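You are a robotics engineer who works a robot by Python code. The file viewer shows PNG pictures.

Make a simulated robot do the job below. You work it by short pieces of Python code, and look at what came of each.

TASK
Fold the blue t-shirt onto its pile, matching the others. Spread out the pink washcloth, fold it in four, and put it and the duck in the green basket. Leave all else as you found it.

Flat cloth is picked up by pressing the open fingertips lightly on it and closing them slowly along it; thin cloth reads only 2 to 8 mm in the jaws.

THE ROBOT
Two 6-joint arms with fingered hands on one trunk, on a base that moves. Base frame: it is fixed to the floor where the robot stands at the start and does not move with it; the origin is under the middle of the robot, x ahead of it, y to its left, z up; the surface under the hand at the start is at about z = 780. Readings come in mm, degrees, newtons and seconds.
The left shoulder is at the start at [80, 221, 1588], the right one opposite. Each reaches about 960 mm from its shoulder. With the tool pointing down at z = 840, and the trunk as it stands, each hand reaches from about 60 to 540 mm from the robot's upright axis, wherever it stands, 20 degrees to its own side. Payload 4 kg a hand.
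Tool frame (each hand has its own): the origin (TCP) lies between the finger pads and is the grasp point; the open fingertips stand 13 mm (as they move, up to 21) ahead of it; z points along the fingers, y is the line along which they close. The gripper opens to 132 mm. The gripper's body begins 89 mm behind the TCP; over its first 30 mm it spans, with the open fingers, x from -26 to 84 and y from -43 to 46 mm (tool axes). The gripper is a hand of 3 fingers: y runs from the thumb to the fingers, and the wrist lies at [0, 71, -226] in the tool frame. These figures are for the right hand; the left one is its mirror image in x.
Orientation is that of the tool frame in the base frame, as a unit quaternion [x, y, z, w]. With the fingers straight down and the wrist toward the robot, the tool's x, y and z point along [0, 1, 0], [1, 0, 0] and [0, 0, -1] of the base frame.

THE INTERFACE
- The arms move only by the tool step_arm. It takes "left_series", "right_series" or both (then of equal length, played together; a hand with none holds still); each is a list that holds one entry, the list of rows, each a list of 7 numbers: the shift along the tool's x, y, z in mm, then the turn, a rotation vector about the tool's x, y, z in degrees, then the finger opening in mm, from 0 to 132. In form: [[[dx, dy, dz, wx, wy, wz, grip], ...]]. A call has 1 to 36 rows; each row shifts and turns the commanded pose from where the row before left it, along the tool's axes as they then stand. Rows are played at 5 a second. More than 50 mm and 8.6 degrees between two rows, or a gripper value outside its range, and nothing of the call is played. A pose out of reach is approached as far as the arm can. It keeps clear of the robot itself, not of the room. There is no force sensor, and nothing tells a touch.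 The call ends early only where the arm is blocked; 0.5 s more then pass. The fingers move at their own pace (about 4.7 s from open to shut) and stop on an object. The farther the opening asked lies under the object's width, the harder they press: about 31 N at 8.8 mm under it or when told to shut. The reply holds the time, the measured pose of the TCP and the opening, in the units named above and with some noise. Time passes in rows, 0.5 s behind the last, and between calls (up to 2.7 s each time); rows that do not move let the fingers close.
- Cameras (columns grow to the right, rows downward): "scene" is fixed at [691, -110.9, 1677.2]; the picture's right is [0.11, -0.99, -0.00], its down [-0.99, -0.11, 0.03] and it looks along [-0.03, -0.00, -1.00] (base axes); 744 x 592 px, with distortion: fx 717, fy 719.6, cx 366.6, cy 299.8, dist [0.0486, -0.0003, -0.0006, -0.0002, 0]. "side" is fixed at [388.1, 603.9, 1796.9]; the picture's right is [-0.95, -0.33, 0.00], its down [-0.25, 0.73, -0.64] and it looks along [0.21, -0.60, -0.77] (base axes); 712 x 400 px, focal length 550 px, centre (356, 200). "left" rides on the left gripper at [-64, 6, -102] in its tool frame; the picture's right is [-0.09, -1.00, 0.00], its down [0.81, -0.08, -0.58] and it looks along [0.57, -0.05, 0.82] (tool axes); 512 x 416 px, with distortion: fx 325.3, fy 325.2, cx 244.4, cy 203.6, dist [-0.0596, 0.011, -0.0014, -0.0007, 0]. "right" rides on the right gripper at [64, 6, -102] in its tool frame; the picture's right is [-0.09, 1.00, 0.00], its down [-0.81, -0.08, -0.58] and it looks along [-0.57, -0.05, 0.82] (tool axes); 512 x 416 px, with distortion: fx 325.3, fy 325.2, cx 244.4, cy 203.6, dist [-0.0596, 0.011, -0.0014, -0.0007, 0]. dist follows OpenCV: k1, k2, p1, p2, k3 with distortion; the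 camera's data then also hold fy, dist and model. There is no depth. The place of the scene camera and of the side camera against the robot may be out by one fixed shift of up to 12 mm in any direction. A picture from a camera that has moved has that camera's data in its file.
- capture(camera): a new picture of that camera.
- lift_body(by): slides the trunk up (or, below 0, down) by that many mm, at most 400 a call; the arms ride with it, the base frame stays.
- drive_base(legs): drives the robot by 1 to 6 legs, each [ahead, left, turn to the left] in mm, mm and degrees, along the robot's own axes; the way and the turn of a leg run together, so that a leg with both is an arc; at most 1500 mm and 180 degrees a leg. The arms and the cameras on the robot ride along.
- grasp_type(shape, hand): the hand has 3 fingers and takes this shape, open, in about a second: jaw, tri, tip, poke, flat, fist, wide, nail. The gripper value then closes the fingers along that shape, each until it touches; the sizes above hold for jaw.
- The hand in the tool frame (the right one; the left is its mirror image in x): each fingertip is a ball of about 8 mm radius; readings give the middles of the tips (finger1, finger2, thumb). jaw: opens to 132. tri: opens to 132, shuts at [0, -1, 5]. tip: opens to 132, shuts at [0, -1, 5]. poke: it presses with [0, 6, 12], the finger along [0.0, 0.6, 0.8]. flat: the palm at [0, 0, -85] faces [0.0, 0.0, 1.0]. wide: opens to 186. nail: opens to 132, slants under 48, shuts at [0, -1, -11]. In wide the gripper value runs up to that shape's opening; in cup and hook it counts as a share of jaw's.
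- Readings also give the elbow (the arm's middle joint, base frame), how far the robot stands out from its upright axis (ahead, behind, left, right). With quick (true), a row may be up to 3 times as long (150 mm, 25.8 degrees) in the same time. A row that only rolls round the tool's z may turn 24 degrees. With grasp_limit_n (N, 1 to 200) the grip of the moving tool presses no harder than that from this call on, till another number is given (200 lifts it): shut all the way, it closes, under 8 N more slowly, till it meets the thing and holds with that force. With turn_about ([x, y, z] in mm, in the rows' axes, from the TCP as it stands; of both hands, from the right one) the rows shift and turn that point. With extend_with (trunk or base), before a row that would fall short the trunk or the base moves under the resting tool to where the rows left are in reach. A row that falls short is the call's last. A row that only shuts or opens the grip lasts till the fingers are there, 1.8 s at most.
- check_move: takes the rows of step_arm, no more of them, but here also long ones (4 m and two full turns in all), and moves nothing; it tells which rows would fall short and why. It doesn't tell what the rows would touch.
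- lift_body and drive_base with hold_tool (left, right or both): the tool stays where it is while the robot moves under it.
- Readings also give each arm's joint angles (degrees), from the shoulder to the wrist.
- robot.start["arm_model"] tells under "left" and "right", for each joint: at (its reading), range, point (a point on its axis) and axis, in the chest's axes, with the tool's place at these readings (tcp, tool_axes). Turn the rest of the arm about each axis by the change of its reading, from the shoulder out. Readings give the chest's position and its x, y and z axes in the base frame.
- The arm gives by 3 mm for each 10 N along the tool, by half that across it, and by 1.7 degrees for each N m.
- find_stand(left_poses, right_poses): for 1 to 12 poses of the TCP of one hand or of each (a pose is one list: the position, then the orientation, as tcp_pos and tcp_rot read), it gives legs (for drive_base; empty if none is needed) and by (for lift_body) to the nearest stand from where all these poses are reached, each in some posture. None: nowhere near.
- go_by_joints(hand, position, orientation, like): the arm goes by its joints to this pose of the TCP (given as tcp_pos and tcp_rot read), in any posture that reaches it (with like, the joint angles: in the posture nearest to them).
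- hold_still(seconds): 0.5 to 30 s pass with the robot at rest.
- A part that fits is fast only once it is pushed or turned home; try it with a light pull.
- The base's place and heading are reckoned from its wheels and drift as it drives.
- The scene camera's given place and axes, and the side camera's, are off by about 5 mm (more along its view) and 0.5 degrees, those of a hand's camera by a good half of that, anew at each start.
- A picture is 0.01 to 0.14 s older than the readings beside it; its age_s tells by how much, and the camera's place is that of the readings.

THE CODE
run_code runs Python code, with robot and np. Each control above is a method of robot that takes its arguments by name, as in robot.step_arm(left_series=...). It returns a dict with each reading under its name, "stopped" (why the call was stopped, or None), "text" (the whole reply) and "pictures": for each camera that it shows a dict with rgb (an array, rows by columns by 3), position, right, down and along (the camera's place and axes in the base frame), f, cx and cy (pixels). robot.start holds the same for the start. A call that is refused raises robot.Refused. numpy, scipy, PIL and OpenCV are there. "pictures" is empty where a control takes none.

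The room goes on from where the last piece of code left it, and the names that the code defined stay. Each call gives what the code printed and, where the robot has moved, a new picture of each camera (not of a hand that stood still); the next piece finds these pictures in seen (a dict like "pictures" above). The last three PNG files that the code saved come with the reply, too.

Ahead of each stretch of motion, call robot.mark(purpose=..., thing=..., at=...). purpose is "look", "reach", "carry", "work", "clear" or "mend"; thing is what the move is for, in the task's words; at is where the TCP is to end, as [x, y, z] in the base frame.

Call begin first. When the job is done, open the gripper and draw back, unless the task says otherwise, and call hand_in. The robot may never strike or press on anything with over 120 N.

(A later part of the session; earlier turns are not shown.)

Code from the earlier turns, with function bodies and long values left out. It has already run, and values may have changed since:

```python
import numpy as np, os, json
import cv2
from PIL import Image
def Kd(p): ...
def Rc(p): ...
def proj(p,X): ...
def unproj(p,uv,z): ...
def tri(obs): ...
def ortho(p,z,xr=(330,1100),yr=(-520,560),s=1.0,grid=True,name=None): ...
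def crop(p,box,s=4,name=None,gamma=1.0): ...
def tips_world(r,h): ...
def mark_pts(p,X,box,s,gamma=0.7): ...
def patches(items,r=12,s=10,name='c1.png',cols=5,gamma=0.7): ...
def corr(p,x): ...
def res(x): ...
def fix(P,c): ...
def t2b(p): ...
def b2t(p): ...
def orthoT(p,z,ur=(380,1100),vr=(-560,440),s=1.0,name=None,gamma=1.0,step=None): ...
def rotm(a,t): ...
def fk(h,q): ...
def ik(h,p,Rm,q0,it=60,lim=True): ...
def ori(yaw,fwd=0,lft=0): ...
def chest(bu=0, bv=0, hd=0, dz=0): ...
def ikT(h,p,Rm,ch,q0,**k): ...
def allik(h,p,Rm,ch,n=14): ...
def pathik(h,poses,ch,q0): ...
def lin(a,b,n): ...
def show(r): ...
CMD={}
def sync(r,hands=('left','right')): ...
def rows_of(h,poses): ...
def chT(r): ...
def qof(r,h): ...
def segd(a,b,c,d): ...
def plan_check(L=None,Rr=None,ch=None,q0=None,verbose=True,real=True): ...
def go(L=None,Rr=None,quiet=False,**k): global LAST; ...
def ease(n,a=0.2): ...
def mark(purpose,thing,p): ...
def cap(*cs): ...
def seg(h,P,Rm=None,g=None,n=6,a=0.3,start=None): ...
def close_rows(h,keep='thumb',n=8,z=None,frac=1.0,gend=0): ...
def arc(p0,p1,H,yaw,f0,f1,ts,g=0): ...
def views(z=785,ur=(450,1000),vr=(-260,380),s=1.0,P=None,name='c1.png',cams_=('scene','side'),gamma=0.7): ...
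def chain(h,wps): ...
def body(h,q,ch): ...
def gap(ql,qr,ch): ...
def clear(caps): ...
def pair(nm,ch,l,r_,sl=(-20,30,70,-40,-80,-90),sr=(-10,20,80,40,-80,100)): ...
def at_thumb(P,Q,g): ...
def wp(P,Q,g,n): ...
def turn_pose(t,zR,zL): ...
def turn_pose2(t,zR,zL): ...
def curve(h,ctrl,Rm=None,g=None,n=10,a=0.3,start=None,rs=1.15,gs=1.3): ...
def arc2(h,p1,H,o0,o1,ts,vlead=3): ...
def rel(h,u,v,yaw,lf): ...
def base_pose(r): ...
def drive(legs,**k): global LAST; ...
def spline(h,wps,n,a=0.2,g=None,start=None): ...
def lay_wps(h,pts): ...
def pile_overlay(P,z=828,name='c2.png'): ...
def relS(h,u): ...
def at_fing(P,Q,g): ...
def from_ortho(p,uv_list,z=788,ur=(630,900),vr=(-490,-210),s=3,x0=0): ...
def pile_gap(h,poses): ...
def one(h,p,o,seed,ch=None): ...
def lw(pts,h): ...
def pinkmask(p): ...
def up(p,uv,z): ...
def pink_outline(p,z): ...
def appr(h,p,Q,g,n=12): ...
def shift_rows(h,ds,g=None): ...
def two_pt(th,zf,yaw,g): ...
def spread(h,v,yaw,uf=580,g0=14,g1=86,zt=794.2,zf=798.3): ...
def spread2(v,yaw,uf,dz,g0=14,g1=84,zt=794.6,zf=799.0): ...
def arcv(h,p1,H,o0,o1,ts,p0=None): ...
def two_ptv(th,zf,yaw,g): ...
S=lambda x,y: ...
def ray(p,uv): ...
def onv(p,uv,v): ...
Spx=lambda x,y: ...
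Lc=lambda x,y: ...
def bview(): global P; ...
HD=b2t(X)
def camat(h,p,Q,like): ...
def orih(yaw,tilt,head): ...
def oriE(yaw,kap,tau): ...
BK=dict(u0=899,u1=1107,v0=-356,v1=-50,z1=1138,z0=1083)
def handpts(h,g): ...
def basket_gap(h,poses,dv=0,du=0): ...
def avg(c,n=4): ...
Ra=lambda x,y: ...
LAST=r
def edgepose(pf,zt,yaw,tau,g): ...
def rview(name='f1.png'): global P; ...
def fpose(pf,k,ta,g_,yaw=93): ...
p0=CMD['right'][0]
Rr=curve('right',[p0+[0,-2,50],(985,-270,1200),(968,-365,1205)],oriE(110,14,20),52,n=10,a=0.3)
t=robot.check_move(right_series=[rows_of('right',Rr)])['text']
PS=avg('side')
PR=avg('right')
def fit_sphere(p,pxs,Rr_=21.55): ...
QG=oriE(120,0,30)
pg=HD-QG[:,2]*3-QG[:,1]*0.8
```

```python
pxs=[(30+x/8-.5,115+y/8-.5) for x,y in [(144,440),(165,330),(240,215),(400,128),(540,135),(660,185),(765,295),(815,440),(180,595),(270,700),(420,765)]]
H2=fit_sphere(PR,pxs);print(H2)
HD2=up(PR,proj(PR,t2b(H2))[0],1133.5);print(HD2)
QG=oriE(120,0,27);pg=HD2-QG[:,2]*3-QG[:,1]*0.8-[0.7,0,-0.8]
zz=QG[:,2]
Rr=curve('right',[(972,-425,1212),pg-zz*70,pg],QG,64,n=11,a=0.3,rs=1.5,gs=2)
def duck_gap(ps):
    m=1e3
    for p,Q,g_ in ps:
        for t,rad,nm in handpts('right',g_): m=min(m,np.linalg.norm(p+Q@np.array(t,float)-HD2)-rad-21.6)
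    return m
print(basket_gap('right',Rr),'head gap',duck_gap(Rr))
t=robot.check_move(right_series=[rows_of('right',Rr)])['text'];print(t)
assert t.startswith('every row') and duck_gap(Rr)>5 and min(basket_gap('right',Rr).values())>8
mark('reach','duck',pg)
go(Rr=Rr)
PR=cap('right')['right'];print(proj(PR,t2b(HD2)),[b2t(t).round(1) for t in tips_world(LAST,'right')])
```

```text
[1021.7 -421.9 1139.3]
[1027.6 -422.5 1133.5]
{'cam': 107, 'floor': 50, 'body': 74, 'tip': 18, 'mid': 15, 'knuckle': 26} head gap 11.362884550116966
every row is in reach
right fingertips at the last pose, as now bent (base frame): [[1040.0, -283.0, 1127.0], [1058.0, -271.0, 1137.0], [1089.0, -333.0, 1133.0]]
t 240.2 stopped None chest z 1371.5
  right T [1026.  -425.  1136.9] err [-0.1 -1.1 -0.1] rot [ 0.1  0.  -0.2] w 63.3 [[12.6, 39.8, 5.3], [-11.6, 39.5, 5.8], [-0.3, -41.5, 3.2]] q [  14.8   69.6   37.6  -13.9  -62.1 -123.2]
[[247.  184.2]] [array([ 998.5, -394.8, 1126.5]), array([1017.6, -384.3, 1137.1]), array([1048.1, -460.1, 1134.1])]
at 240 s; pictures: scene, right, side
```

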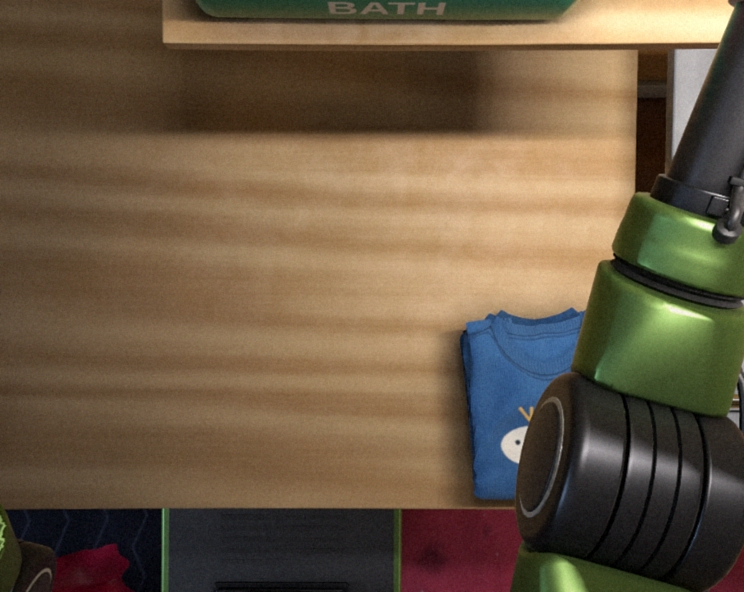

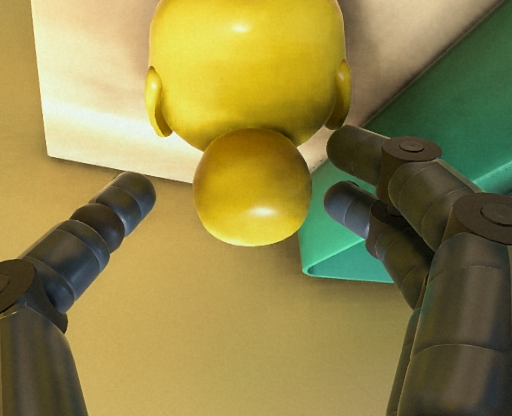

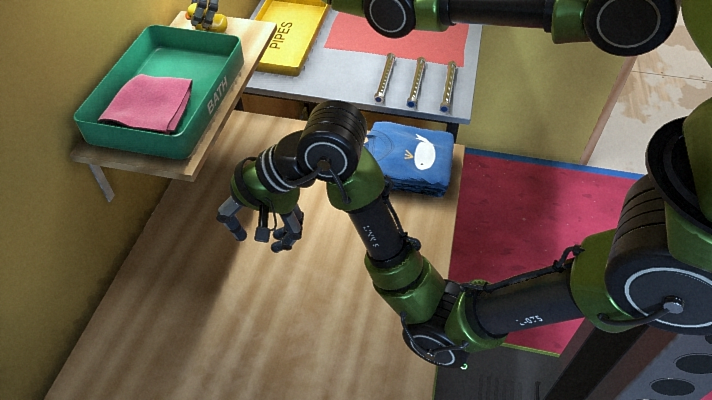

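```python
p0=CMD['right'][0].copy();pg2=p0+QG[:,1]*2.5-QG[:,2]*1.5
Rr=[(p0+(pg2-p0)*min(1,(i+1)/2),QG,g_) for i,g_ in enumerate([58,52,46,40,34,28,28])]
r=go(Rr=Rr,grasp_limit_n=10)
print(r['right_width'])
assert 33<r['right_width']<48
zg=CMD['right'][0][2]
pl_=np.array([1018,-289,zg+10])
Rr=spline('right',[((pg2[0]-1,pg2[1]-1,zg+45),(0,0,0)),],n=2)  # placeholder, replaced below
Q1=oriE(100,0,27)
Rr=curve('right',[pg2+[0,0,70],pg2+[0,0,115],(1020,-350,zg+110),pl_+[0,0,110],pl_+[0,0,65],pl_],Q1,28,n=16,a=0.25,rs=1.3)
# duck body as a ring of points relative to the tool
loc=[QG.T@(HD2+np.array([-24*np.cos(np.radians(30))+45*np.cos(a)*np.cos(np.radians(30))-37*np.sin(a)*np.sin(np.radians(30)),-24*np.sin(np.radians(30))+45*np.cos(a)*np.sin(np.radians(30))+37*np.sin(a)*np.cos(np.radians(30)),z-1133.5])-pg2) for a in np.linspace(0,2*np.pi,16) for z in(1080,1105)]
b=BK;W=[((b['u0'],b['v0'],1080),(b['u0']+4,b['v1'],b['z1'])),((b['u1']-4,b['v0'],1080),(b['u1'],b['v1'],b['z1'])),((b['u0'],b['v0'],1080),(b['u1'],b['v0']+4,b['z1'])),((935,-232,1083),(1100,-70,1115))]
dg=[min(np.linalg.norm(np.maximum(0,np.maximum(np.array(lo)-(p+Q@l),(p+Q@l)-np.array(hi)))) for lo,hi in W for l in loc) for p,Q,_ in Rr]
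print(np.round(dg),basket_gap('right',Rr));print(np.array([p for p,_,_ in Rr]).round())
t=robot.check_move(right_series=[rows_of('right',Rr)])['text'];print(t)
assert t.startswith('every row') and min(dg)>12
mark('carry','duck',pl_-[0,0,7])
go(Rr=Rr)
```

```text
t 242.8 stopped None chest z 1371.4
  right T [1023.9 -422.9 1137.5] err [-0.4 -0.9 -0.8] rot [ 0.  -0.  -0.1] w 37.8 [[12.0, 27.2, 4.4], [-12.2, 26.9, 4.5], [0.1, -25.3, 3.0]] q [  14.6   68.7   39.5  -13.9  -63.1 -123.3]
37.8
[40. 39. 39. 37. 32. 32. 40. 45. 44. 36. 22. 18. 20. 20. 20. 20.] {'cam': 51, 'floor': 54, 'body': 62, 'tip': 32, 'mid': 20, 'knuckle': 31}
[[1024. -422. 1141.]
 [1024. -422. 1150.]
 [1024. -422. 1164.]
 [1024. -420. 1184.]
 [1024. -413. 1206.]
 [1023. -400. 1224.]
 [1022. -381. 1236.]
 [1021. -358. 1241.]
 [1020. -335. 1240.]
 [1019. -314. 1232.]
 [1018. -299. 1216.]
 [1018. -291. 1194.]
 [1018. -289. 1174.]
 [1018. -289. 1160.]
 [1018. -289. 1151.]
 [1018. -289. 1148.]]
every row is in reach
right fingertips at the last pose, as now bent (base frame): [[1028.0, -149.0, 1138.0], [1049.0, -143.0, 1149.0], [1052.0, -196.0, 1145.0]]
t 246.5 stopped None chest z 1371.5
  right T [1017.4 -289.  1148.1] err [-0.6 -0.  -0.2] rot [ 0.1  0.1 -0.1] w 37.4 [[12.0, 27.2, 4.4], [-12.2, 26.9, 4.5], [0.1, -25.3, 3.0]] q [  0.2  64.6  49.8 -35.2 -82.4 -95.5]
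at 246 s; pictures: scene, right, side
```

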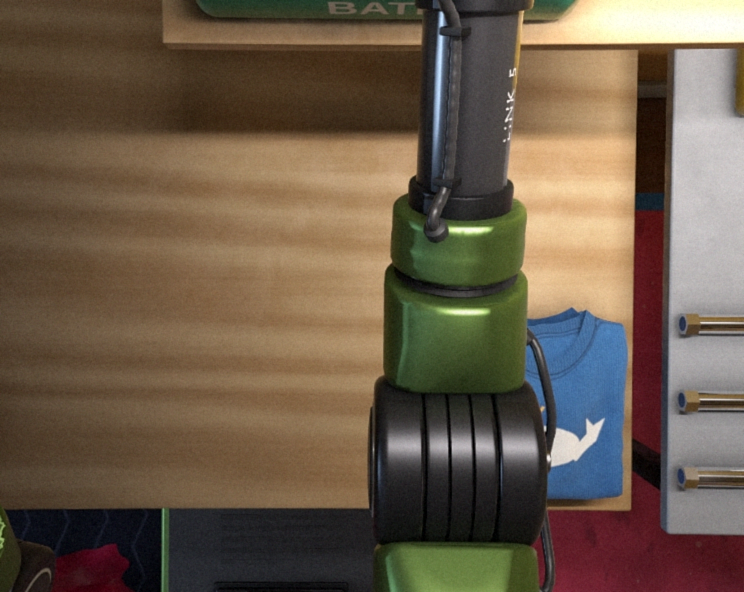

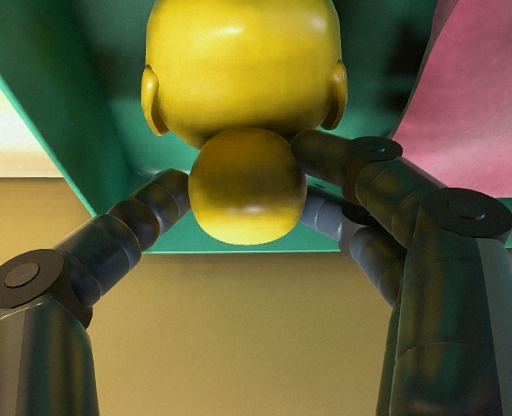

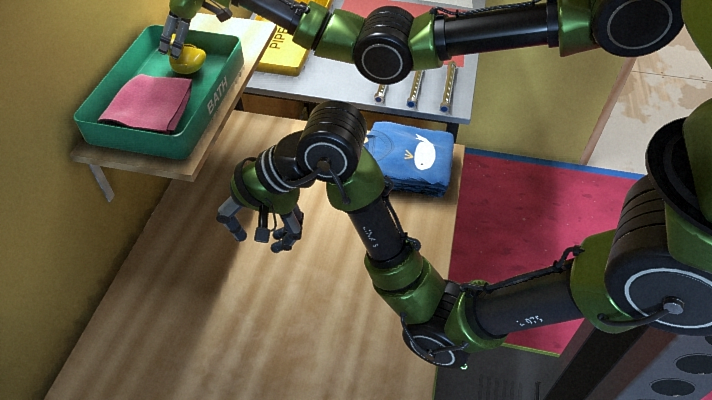

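```python
p0=CMD['right'][0].copy();Q1=CMD['right'][1];pd=p0-[0,0,7.6]
Rr=[(p0-[0,0,d],Q1,28) for d in(2.5,5.5,7.6)]
go(Rr=Rr)
Rr=[(pd,Q1,g_) for g_ in(38,44,50,56)]
st=[pd,Q1,56]
Rr+=curve('right',[pd-Q1[:,2]*60,(945,-292,1235),(830,-300,1235)],oriE(100,5,12),60,n=12,a=0.3,start=st,gs=3)
HD2=pd+Q1@np.array([0.6,1,1])
print(basket_gap('right',Rr),duck_gap(Rr[3:]));plan_check(Rr=Rr,real=False)
t=robot.check_move(right_series=[rows_of('right',Rr)])['text'];print(t)
assert t.startswith('every row') and min(basket_gap('right',Rr).values())>5 and duck_gap(Rr[3:])>3
mark('clear','duck',Rr[-1][0])
go(Rr=Rr)
PS=avg('side');PR=avg('right');PC=avg('scene')
crop(PS,(60,0,290,200),6,'g1.png',gamma=0.8);
```

```text
t 247.3 stopped None chest z 1371.5
  right T [1017.8 -288.7 1141.4] err [-0.2  0.3  0.7] rot [ 0.1  0.1 -0.1] w 37.4 [[12.0, 27.2, 4.4], [-12.2, 26.9, 4.5], [0.1, -25.3, 3.0]] q [  0.1  64.2  49.6 -35.3 -81.8 -95.1]
{'cam': 44, 'floor': 54, 'body': 55, 'tip': 19, 'mid': 8, 'knuckle': 23} 7.815107014026502
right n 16 ikerr 38.1 qmin [   0.2   57.    47.4  -37.9 -115.  -124.7] qmax [  2.3  65.8  89.2 -33.8 -80.7 -94.5] dq 5 {'shelf': -19, 'box': 568, 'table': 366} step 26.5 2.2
arm-arm 249 at row 0
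right hand would fall short: row 13, 14, 15 (row 13: joint 5 at its end (1 is at the shoulder); short by 9.0 mm and 1.0 degrees; the last pose is in reach with the trunk moved by 100.0 mm; with extend_with the robot looks for a place from which the rows are in reach)
right fingertips at the last pose, as now bent (base frame): [[840.0, -181.0, 1230.0], [863.0, -175.0, 1235.0], [866.0, -228.0, 1229.0]]
Traceback (most recent call last):
  File "code148", line 10, in <module>
    assert t.startswith('every row') and min(basket_gap('right',Rr).values())>5 and duck_gap(Rr[3:])>3
           ^^^^^^^^^^^^^^^^^^^^^^^^^^^^^^^^^^^^^^^^^^^^^^^^^^^^^^^^^^^^^^^^^^^^^^^^^^^^^^^^^^^^^^^^^^^
AssertionError
at 247 s; pictures: scene, right, side
```

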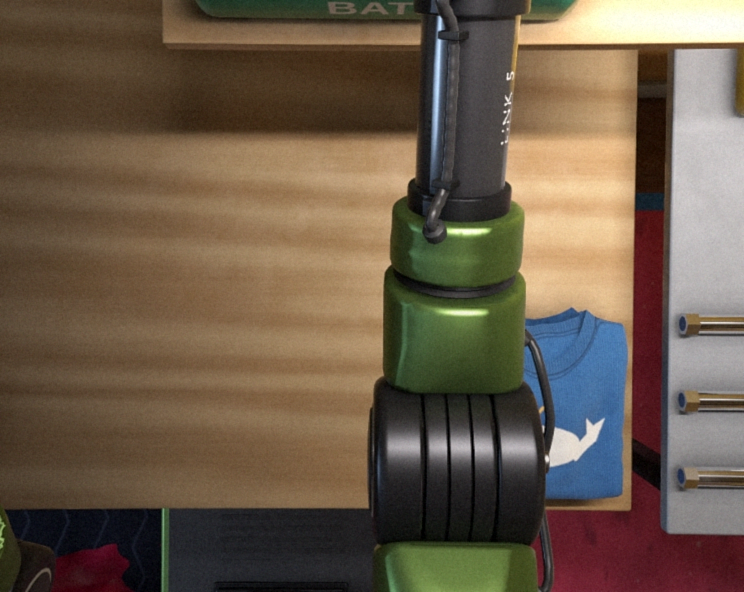

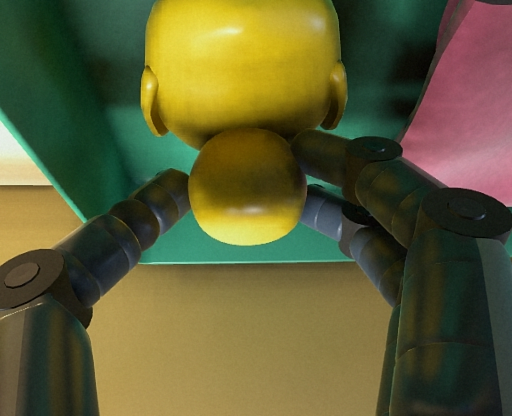

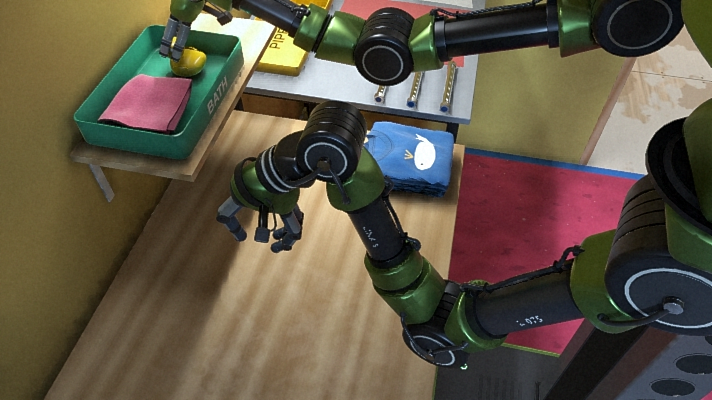

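```python
Rr=[(pd,Q1,g_) for g_ in(38,44,50,56)]
Rr+=curve('right',[pd-Q1[:,2]*60,(945,-288,1232),(815,-255,1225)],oriE(102,4,27),62,n=12,a=0.3,start=[pd,Q1,56],gs=2)
print(basket_gap('right',Rr),duck_gap(Rr[3:]));plan_check(Rr=Rr,real=False)
t=robot.check_move(right_series=[rows_of('right',Rr)])['text'];print(t)
assert t.startswith('every row') and min(basket_gap('right',Rr).values())>5 and duck_gap(Rr[3:])>3
mark('clear','duck',Rr[-1][0])
go(Rr=Rr)
PS=avg('side');PR=avg('right');PC=avg('scene')
crop(PS,(60,0,290,200),6,'g1.png',gamma=0.8)
crop(PC,(440,290,660,520),5,'g2.png',gamma=0.8);
```

```text
{'cam': 44, 'floor': 54, 'body': 55, 'tip': 19, 'mid': 8, 'knuckle': 23} 7.815657169658387
right n 16 ikerr 11.3 qmin [  -1.6   46.6   47.4  -35.7 -115.  -116.6] qmax [  0.8  65.  107.  -32.8 -80.7 -94.5] dq 8 {'shelf': -19, 'box': 552, 'table': 308} step 28.3 0.6
arm-arm 241 at row 15
right hand would fall short: row 15 (row 15: joint 5 at its end (1 is at the shoulder); short by 9.0 mm and 0.0 degrees; the last pose is in reach with the trunk moved by 50.0 mm; with extend_with the robot looks for a place from which the rows are in reach)
right fingertips at the last pose, as now bent (base frame): [[822.0, -138.0, 1216.0], [842.0, -132.0, 1227.0], [847.0, -185.0, 1220.0]]
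Traceback (most recent call last):
  File "code149", line 5, in <module>
    assert t.startswith('every row') and min(basket_gap('right',Rr).values())>5 and duck_gap(Rr[3:])>3
           ^^^^^^^^^^^^^^^^^^^^^^^^^^^^^^^^^^^^^^^^^^^^^^^^^^^^^^^^^^^^^^^^^^^^^^^^^^^^^^^^^^^^^^^^^^^
AssertionError
at 247 s; pictures: scene, side
```

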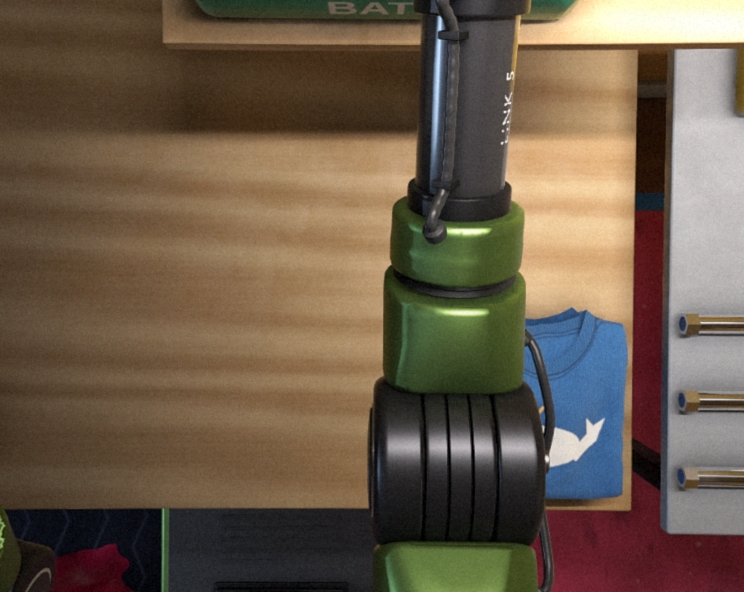

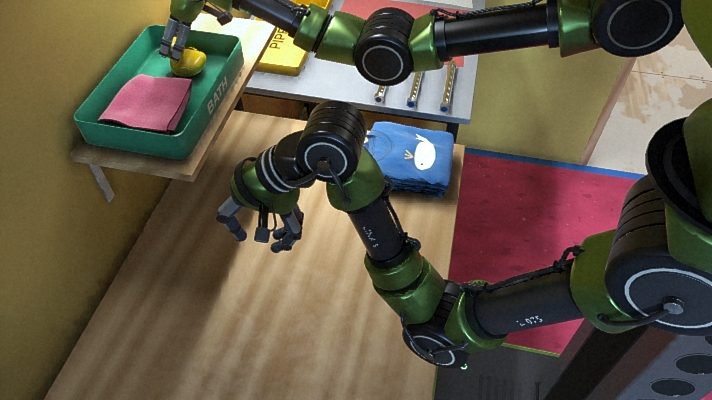

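```python
Rr=[(pd,Q1,g_) for g_ in(38,44,50,56)]
Rr+=curve('right',[pd-Q1[:,2]*60,(945,-288,1228),(820,-258,1212)],oriE(104,10,35),62,n=12,a=0.3,start=[pd,Q1,56],gs=2,rs=1.0)
print(basket_gap('right',Rr),duck_gap(Rr[3:]));plan_check(Rr=Rr,real=False)
t=robot.check_move(right_series=[rows_of('right',Rr)])['text'];print(t)
assert t.startswith('every row') and min(basket_gap('right',Rr).values())>5 and duck_gap(Rr[3:])>3
mark('clear','duck',Rr[-1][0])
go(Rr=Rr)
PS=avg('side');PR=avg('right');PC=avg('scene')
crop(PS,(60,0,290,200),6,'g1.png',gamma=0.8)
crop(PC,(440,290,660,520),5,'g2.png',gamma=0.8);
```

```text
{'cam': 44, 'floor': 54, 'body': 55, 'tip': 19, 'mid': 8, 'knuckle': 23} 7.818813817364834
right n 16 ikerr 0.0 qmin [   0.2   42.    47.4  -35.4 -113.3 -108.4] qmax [  2.2  65.  111.2 -24.5 -80.7 -94.5] dq 8 {'shelf': -19, 'box': 568, 'table': 285} step 27.3 1.6
arm-arm 249 at row 0
every row is in reach
right fingertips at the last pose, as now bent (base frame): [[827.0, -140.0, 1205.0], [846.0, -135.0, 1219.0], [854.0, -186.0, 1205.0]]
t 252.1 stopped None chest z 1371.5
  right T [ 819.3 -258.2 1211.5] err [-0.7 -0.2 -0.5] rot [-0.2  0.1  0.1] w 61.9 [[12.4, 39.0, 5.2], [-12.5, 38.5, 4.9], [-0.2, -40.2, 4.2]] q [   2.2   41.8  112.   -24.7 -113.7 -108.8]
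at 252 s; pictures: scene, right, side, g1.png, g2.png
```

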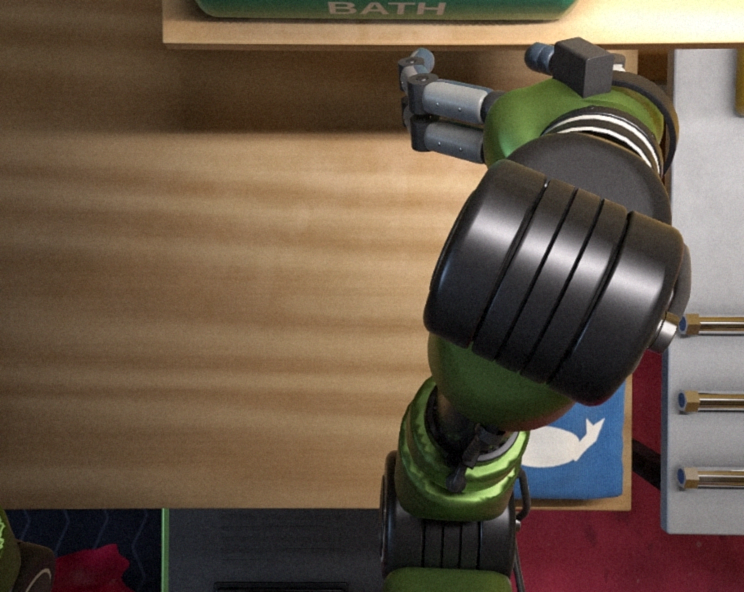

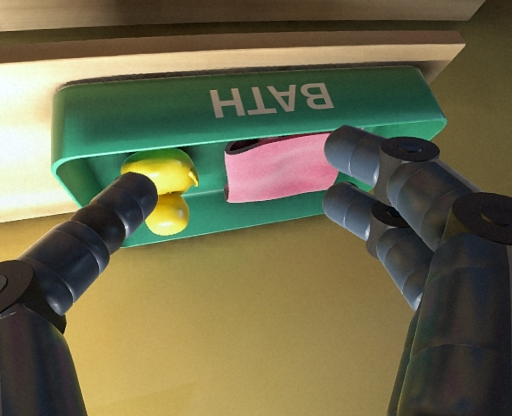

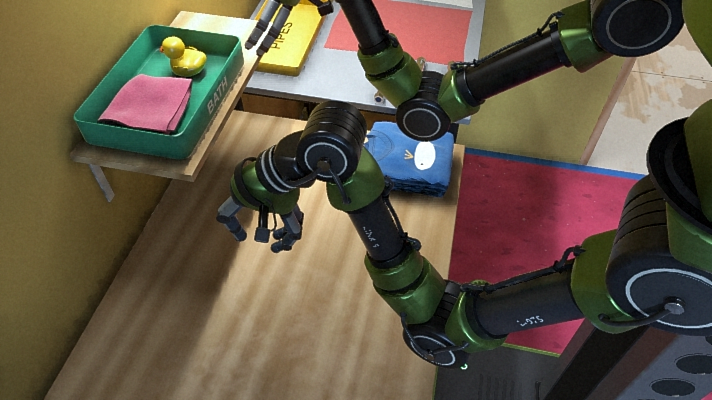

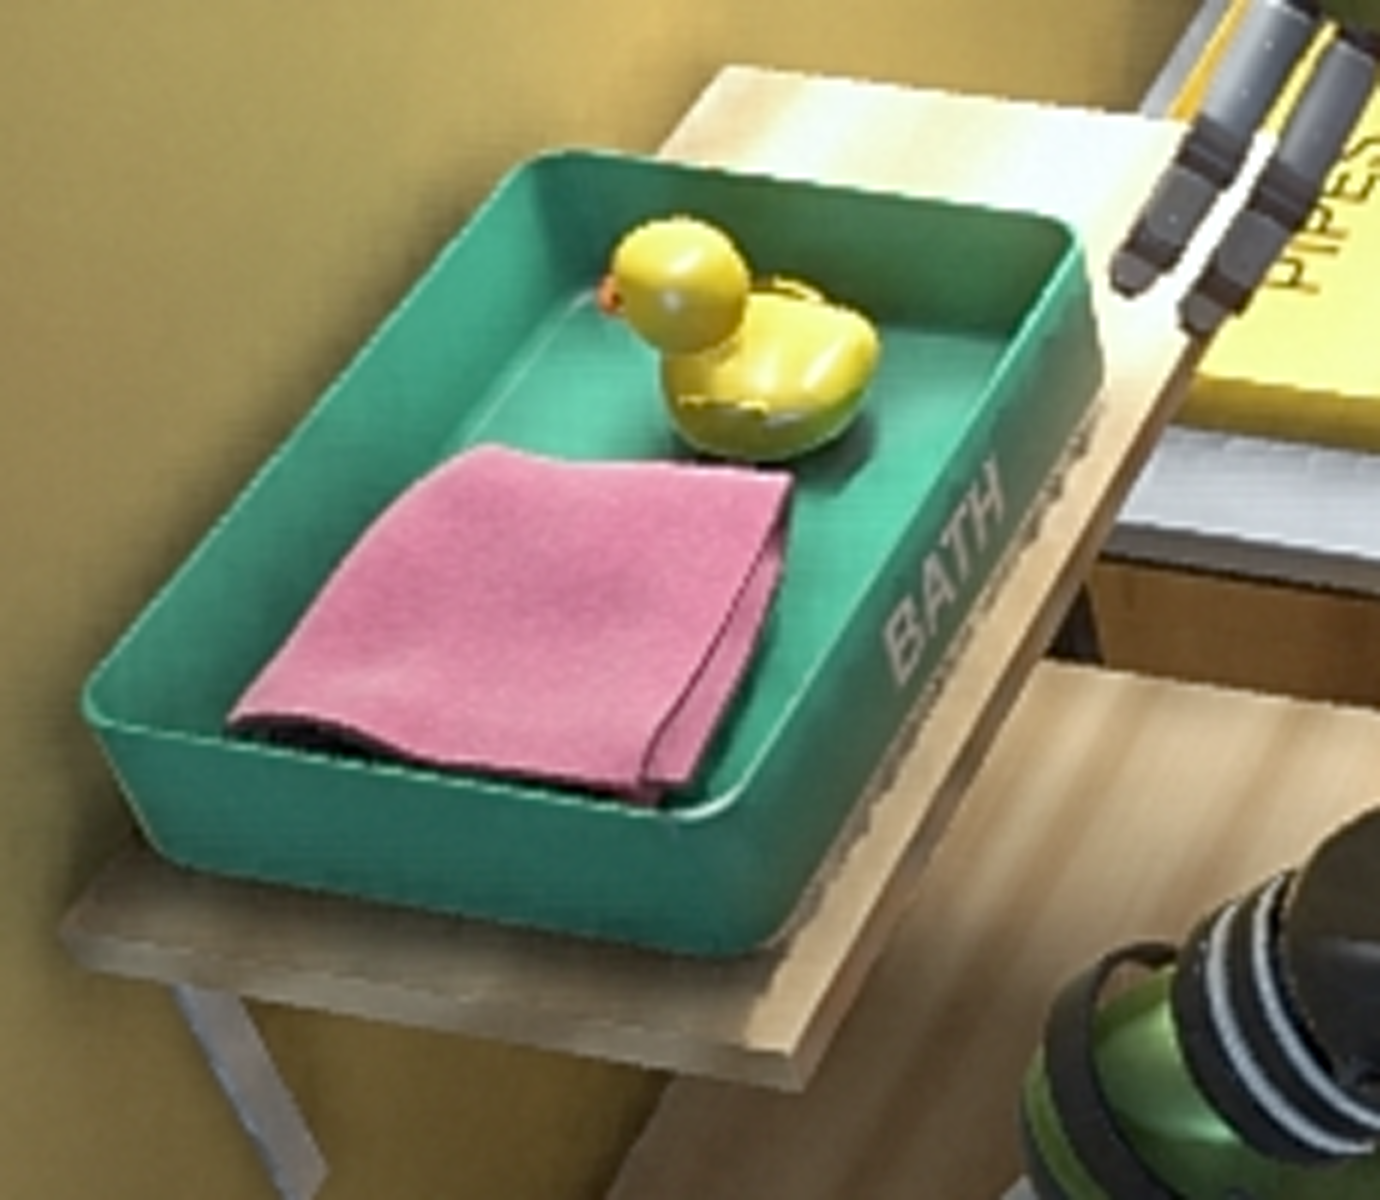

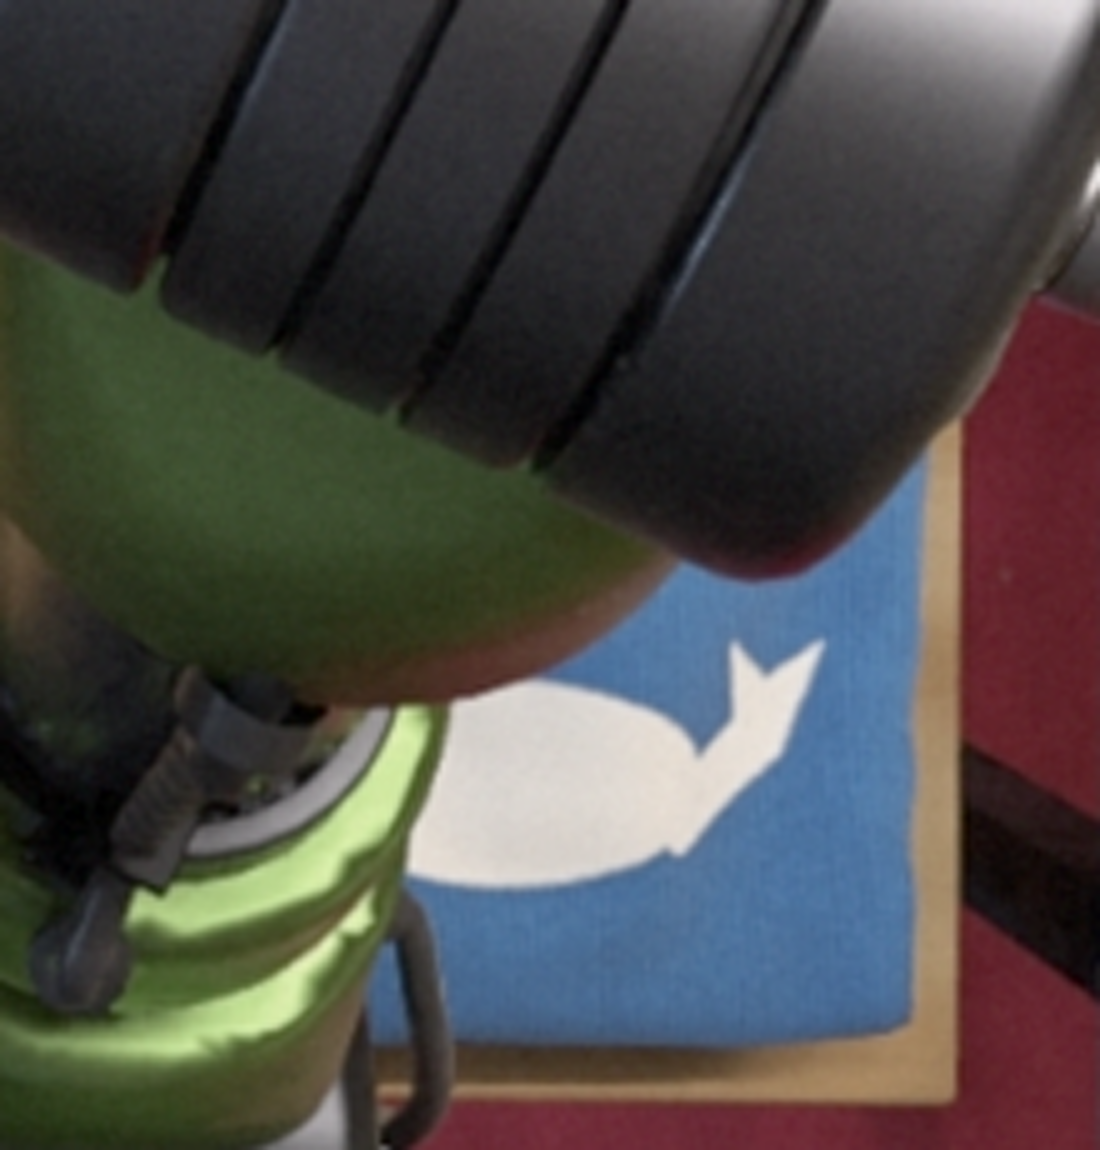

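```python
s0=robot.start['pictures']
top=np.hstack([s0['side']['rgb'],PS['rgb']])
bot=np.hstack([s0['scene']['rgb'][:,:712] if False else cv2.resize(s0['scene']['rgb'],(712,567)),cv2.resize(PC['rgb'],(712,567))])
Image.fromarray(np.vstack([top,bot])).save('g3.png')
def sh(a,b,box):
    f=lambda x:cv2.cvtColor(x[box[1]:box[3],box[0]:box[2]],cv2.COLOR_RGB2GRAY).astype(np.float32)
    return np.round(cv2.phaseCorrelate(f(a),f(b))[0],2)
print('basket shift px',sh(s0['side']['rgb'],PS['rgb'],(70,125,200,175)),sh(s0['scene']['rgb'],PC['rgb'],(180,0,400,35)))
print('pipes shift px',sh(s0['scene']['rgb'],PC['rgb'],(670,380,744,500)))
```

```text
basket shift px [0.6 0.3] [0.5 0.1]
pipes shift px [ 0.5 -0. ]
at 252 s; pictures: g3.png
```

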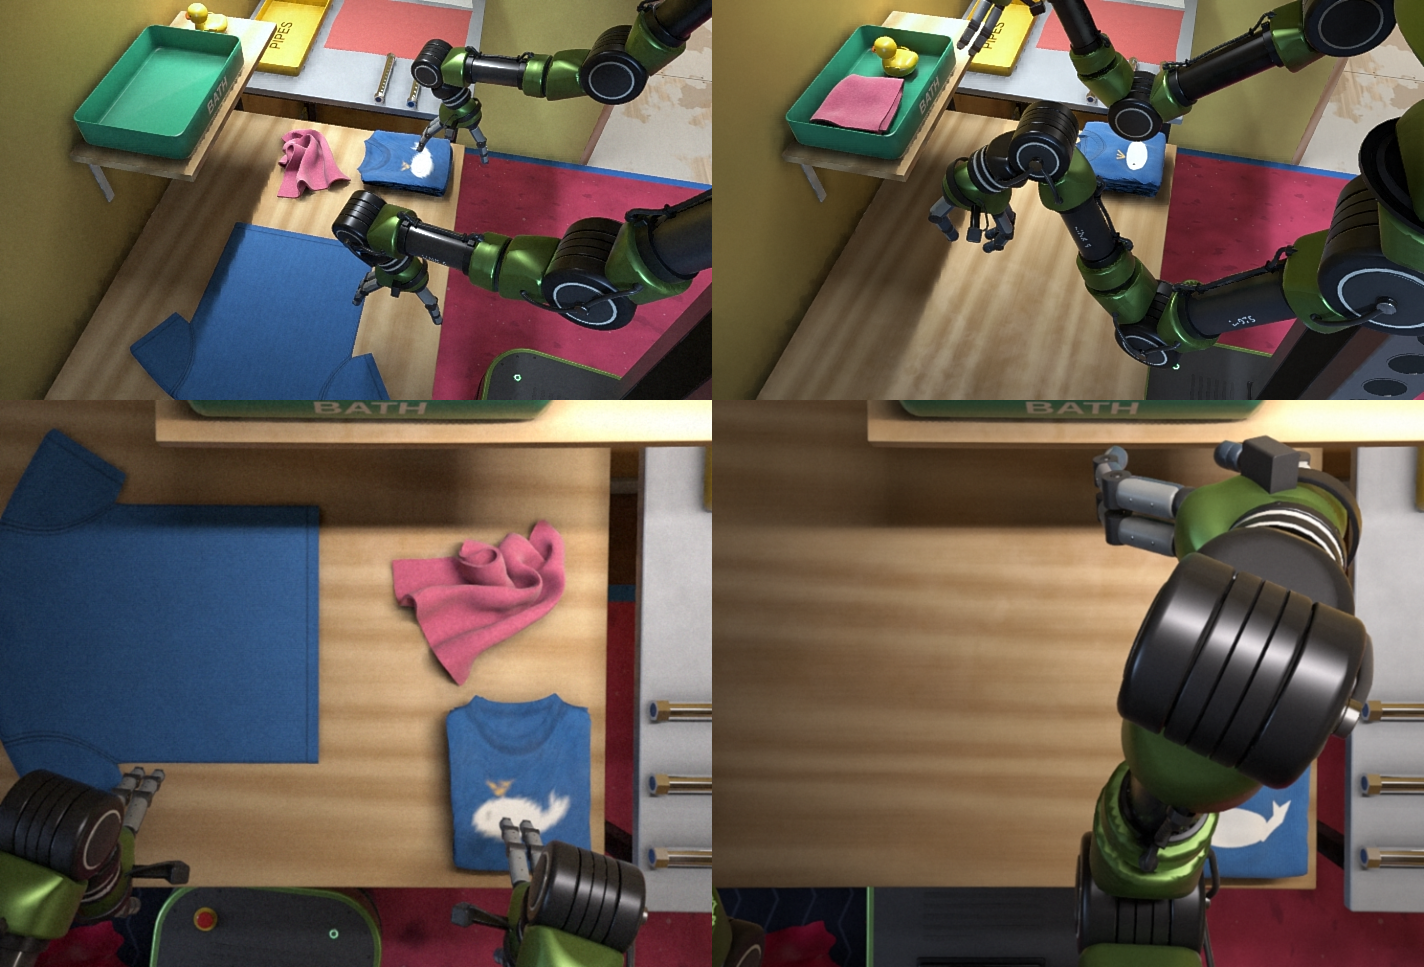

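Request:
hand_in()

```text
Handed in.
```

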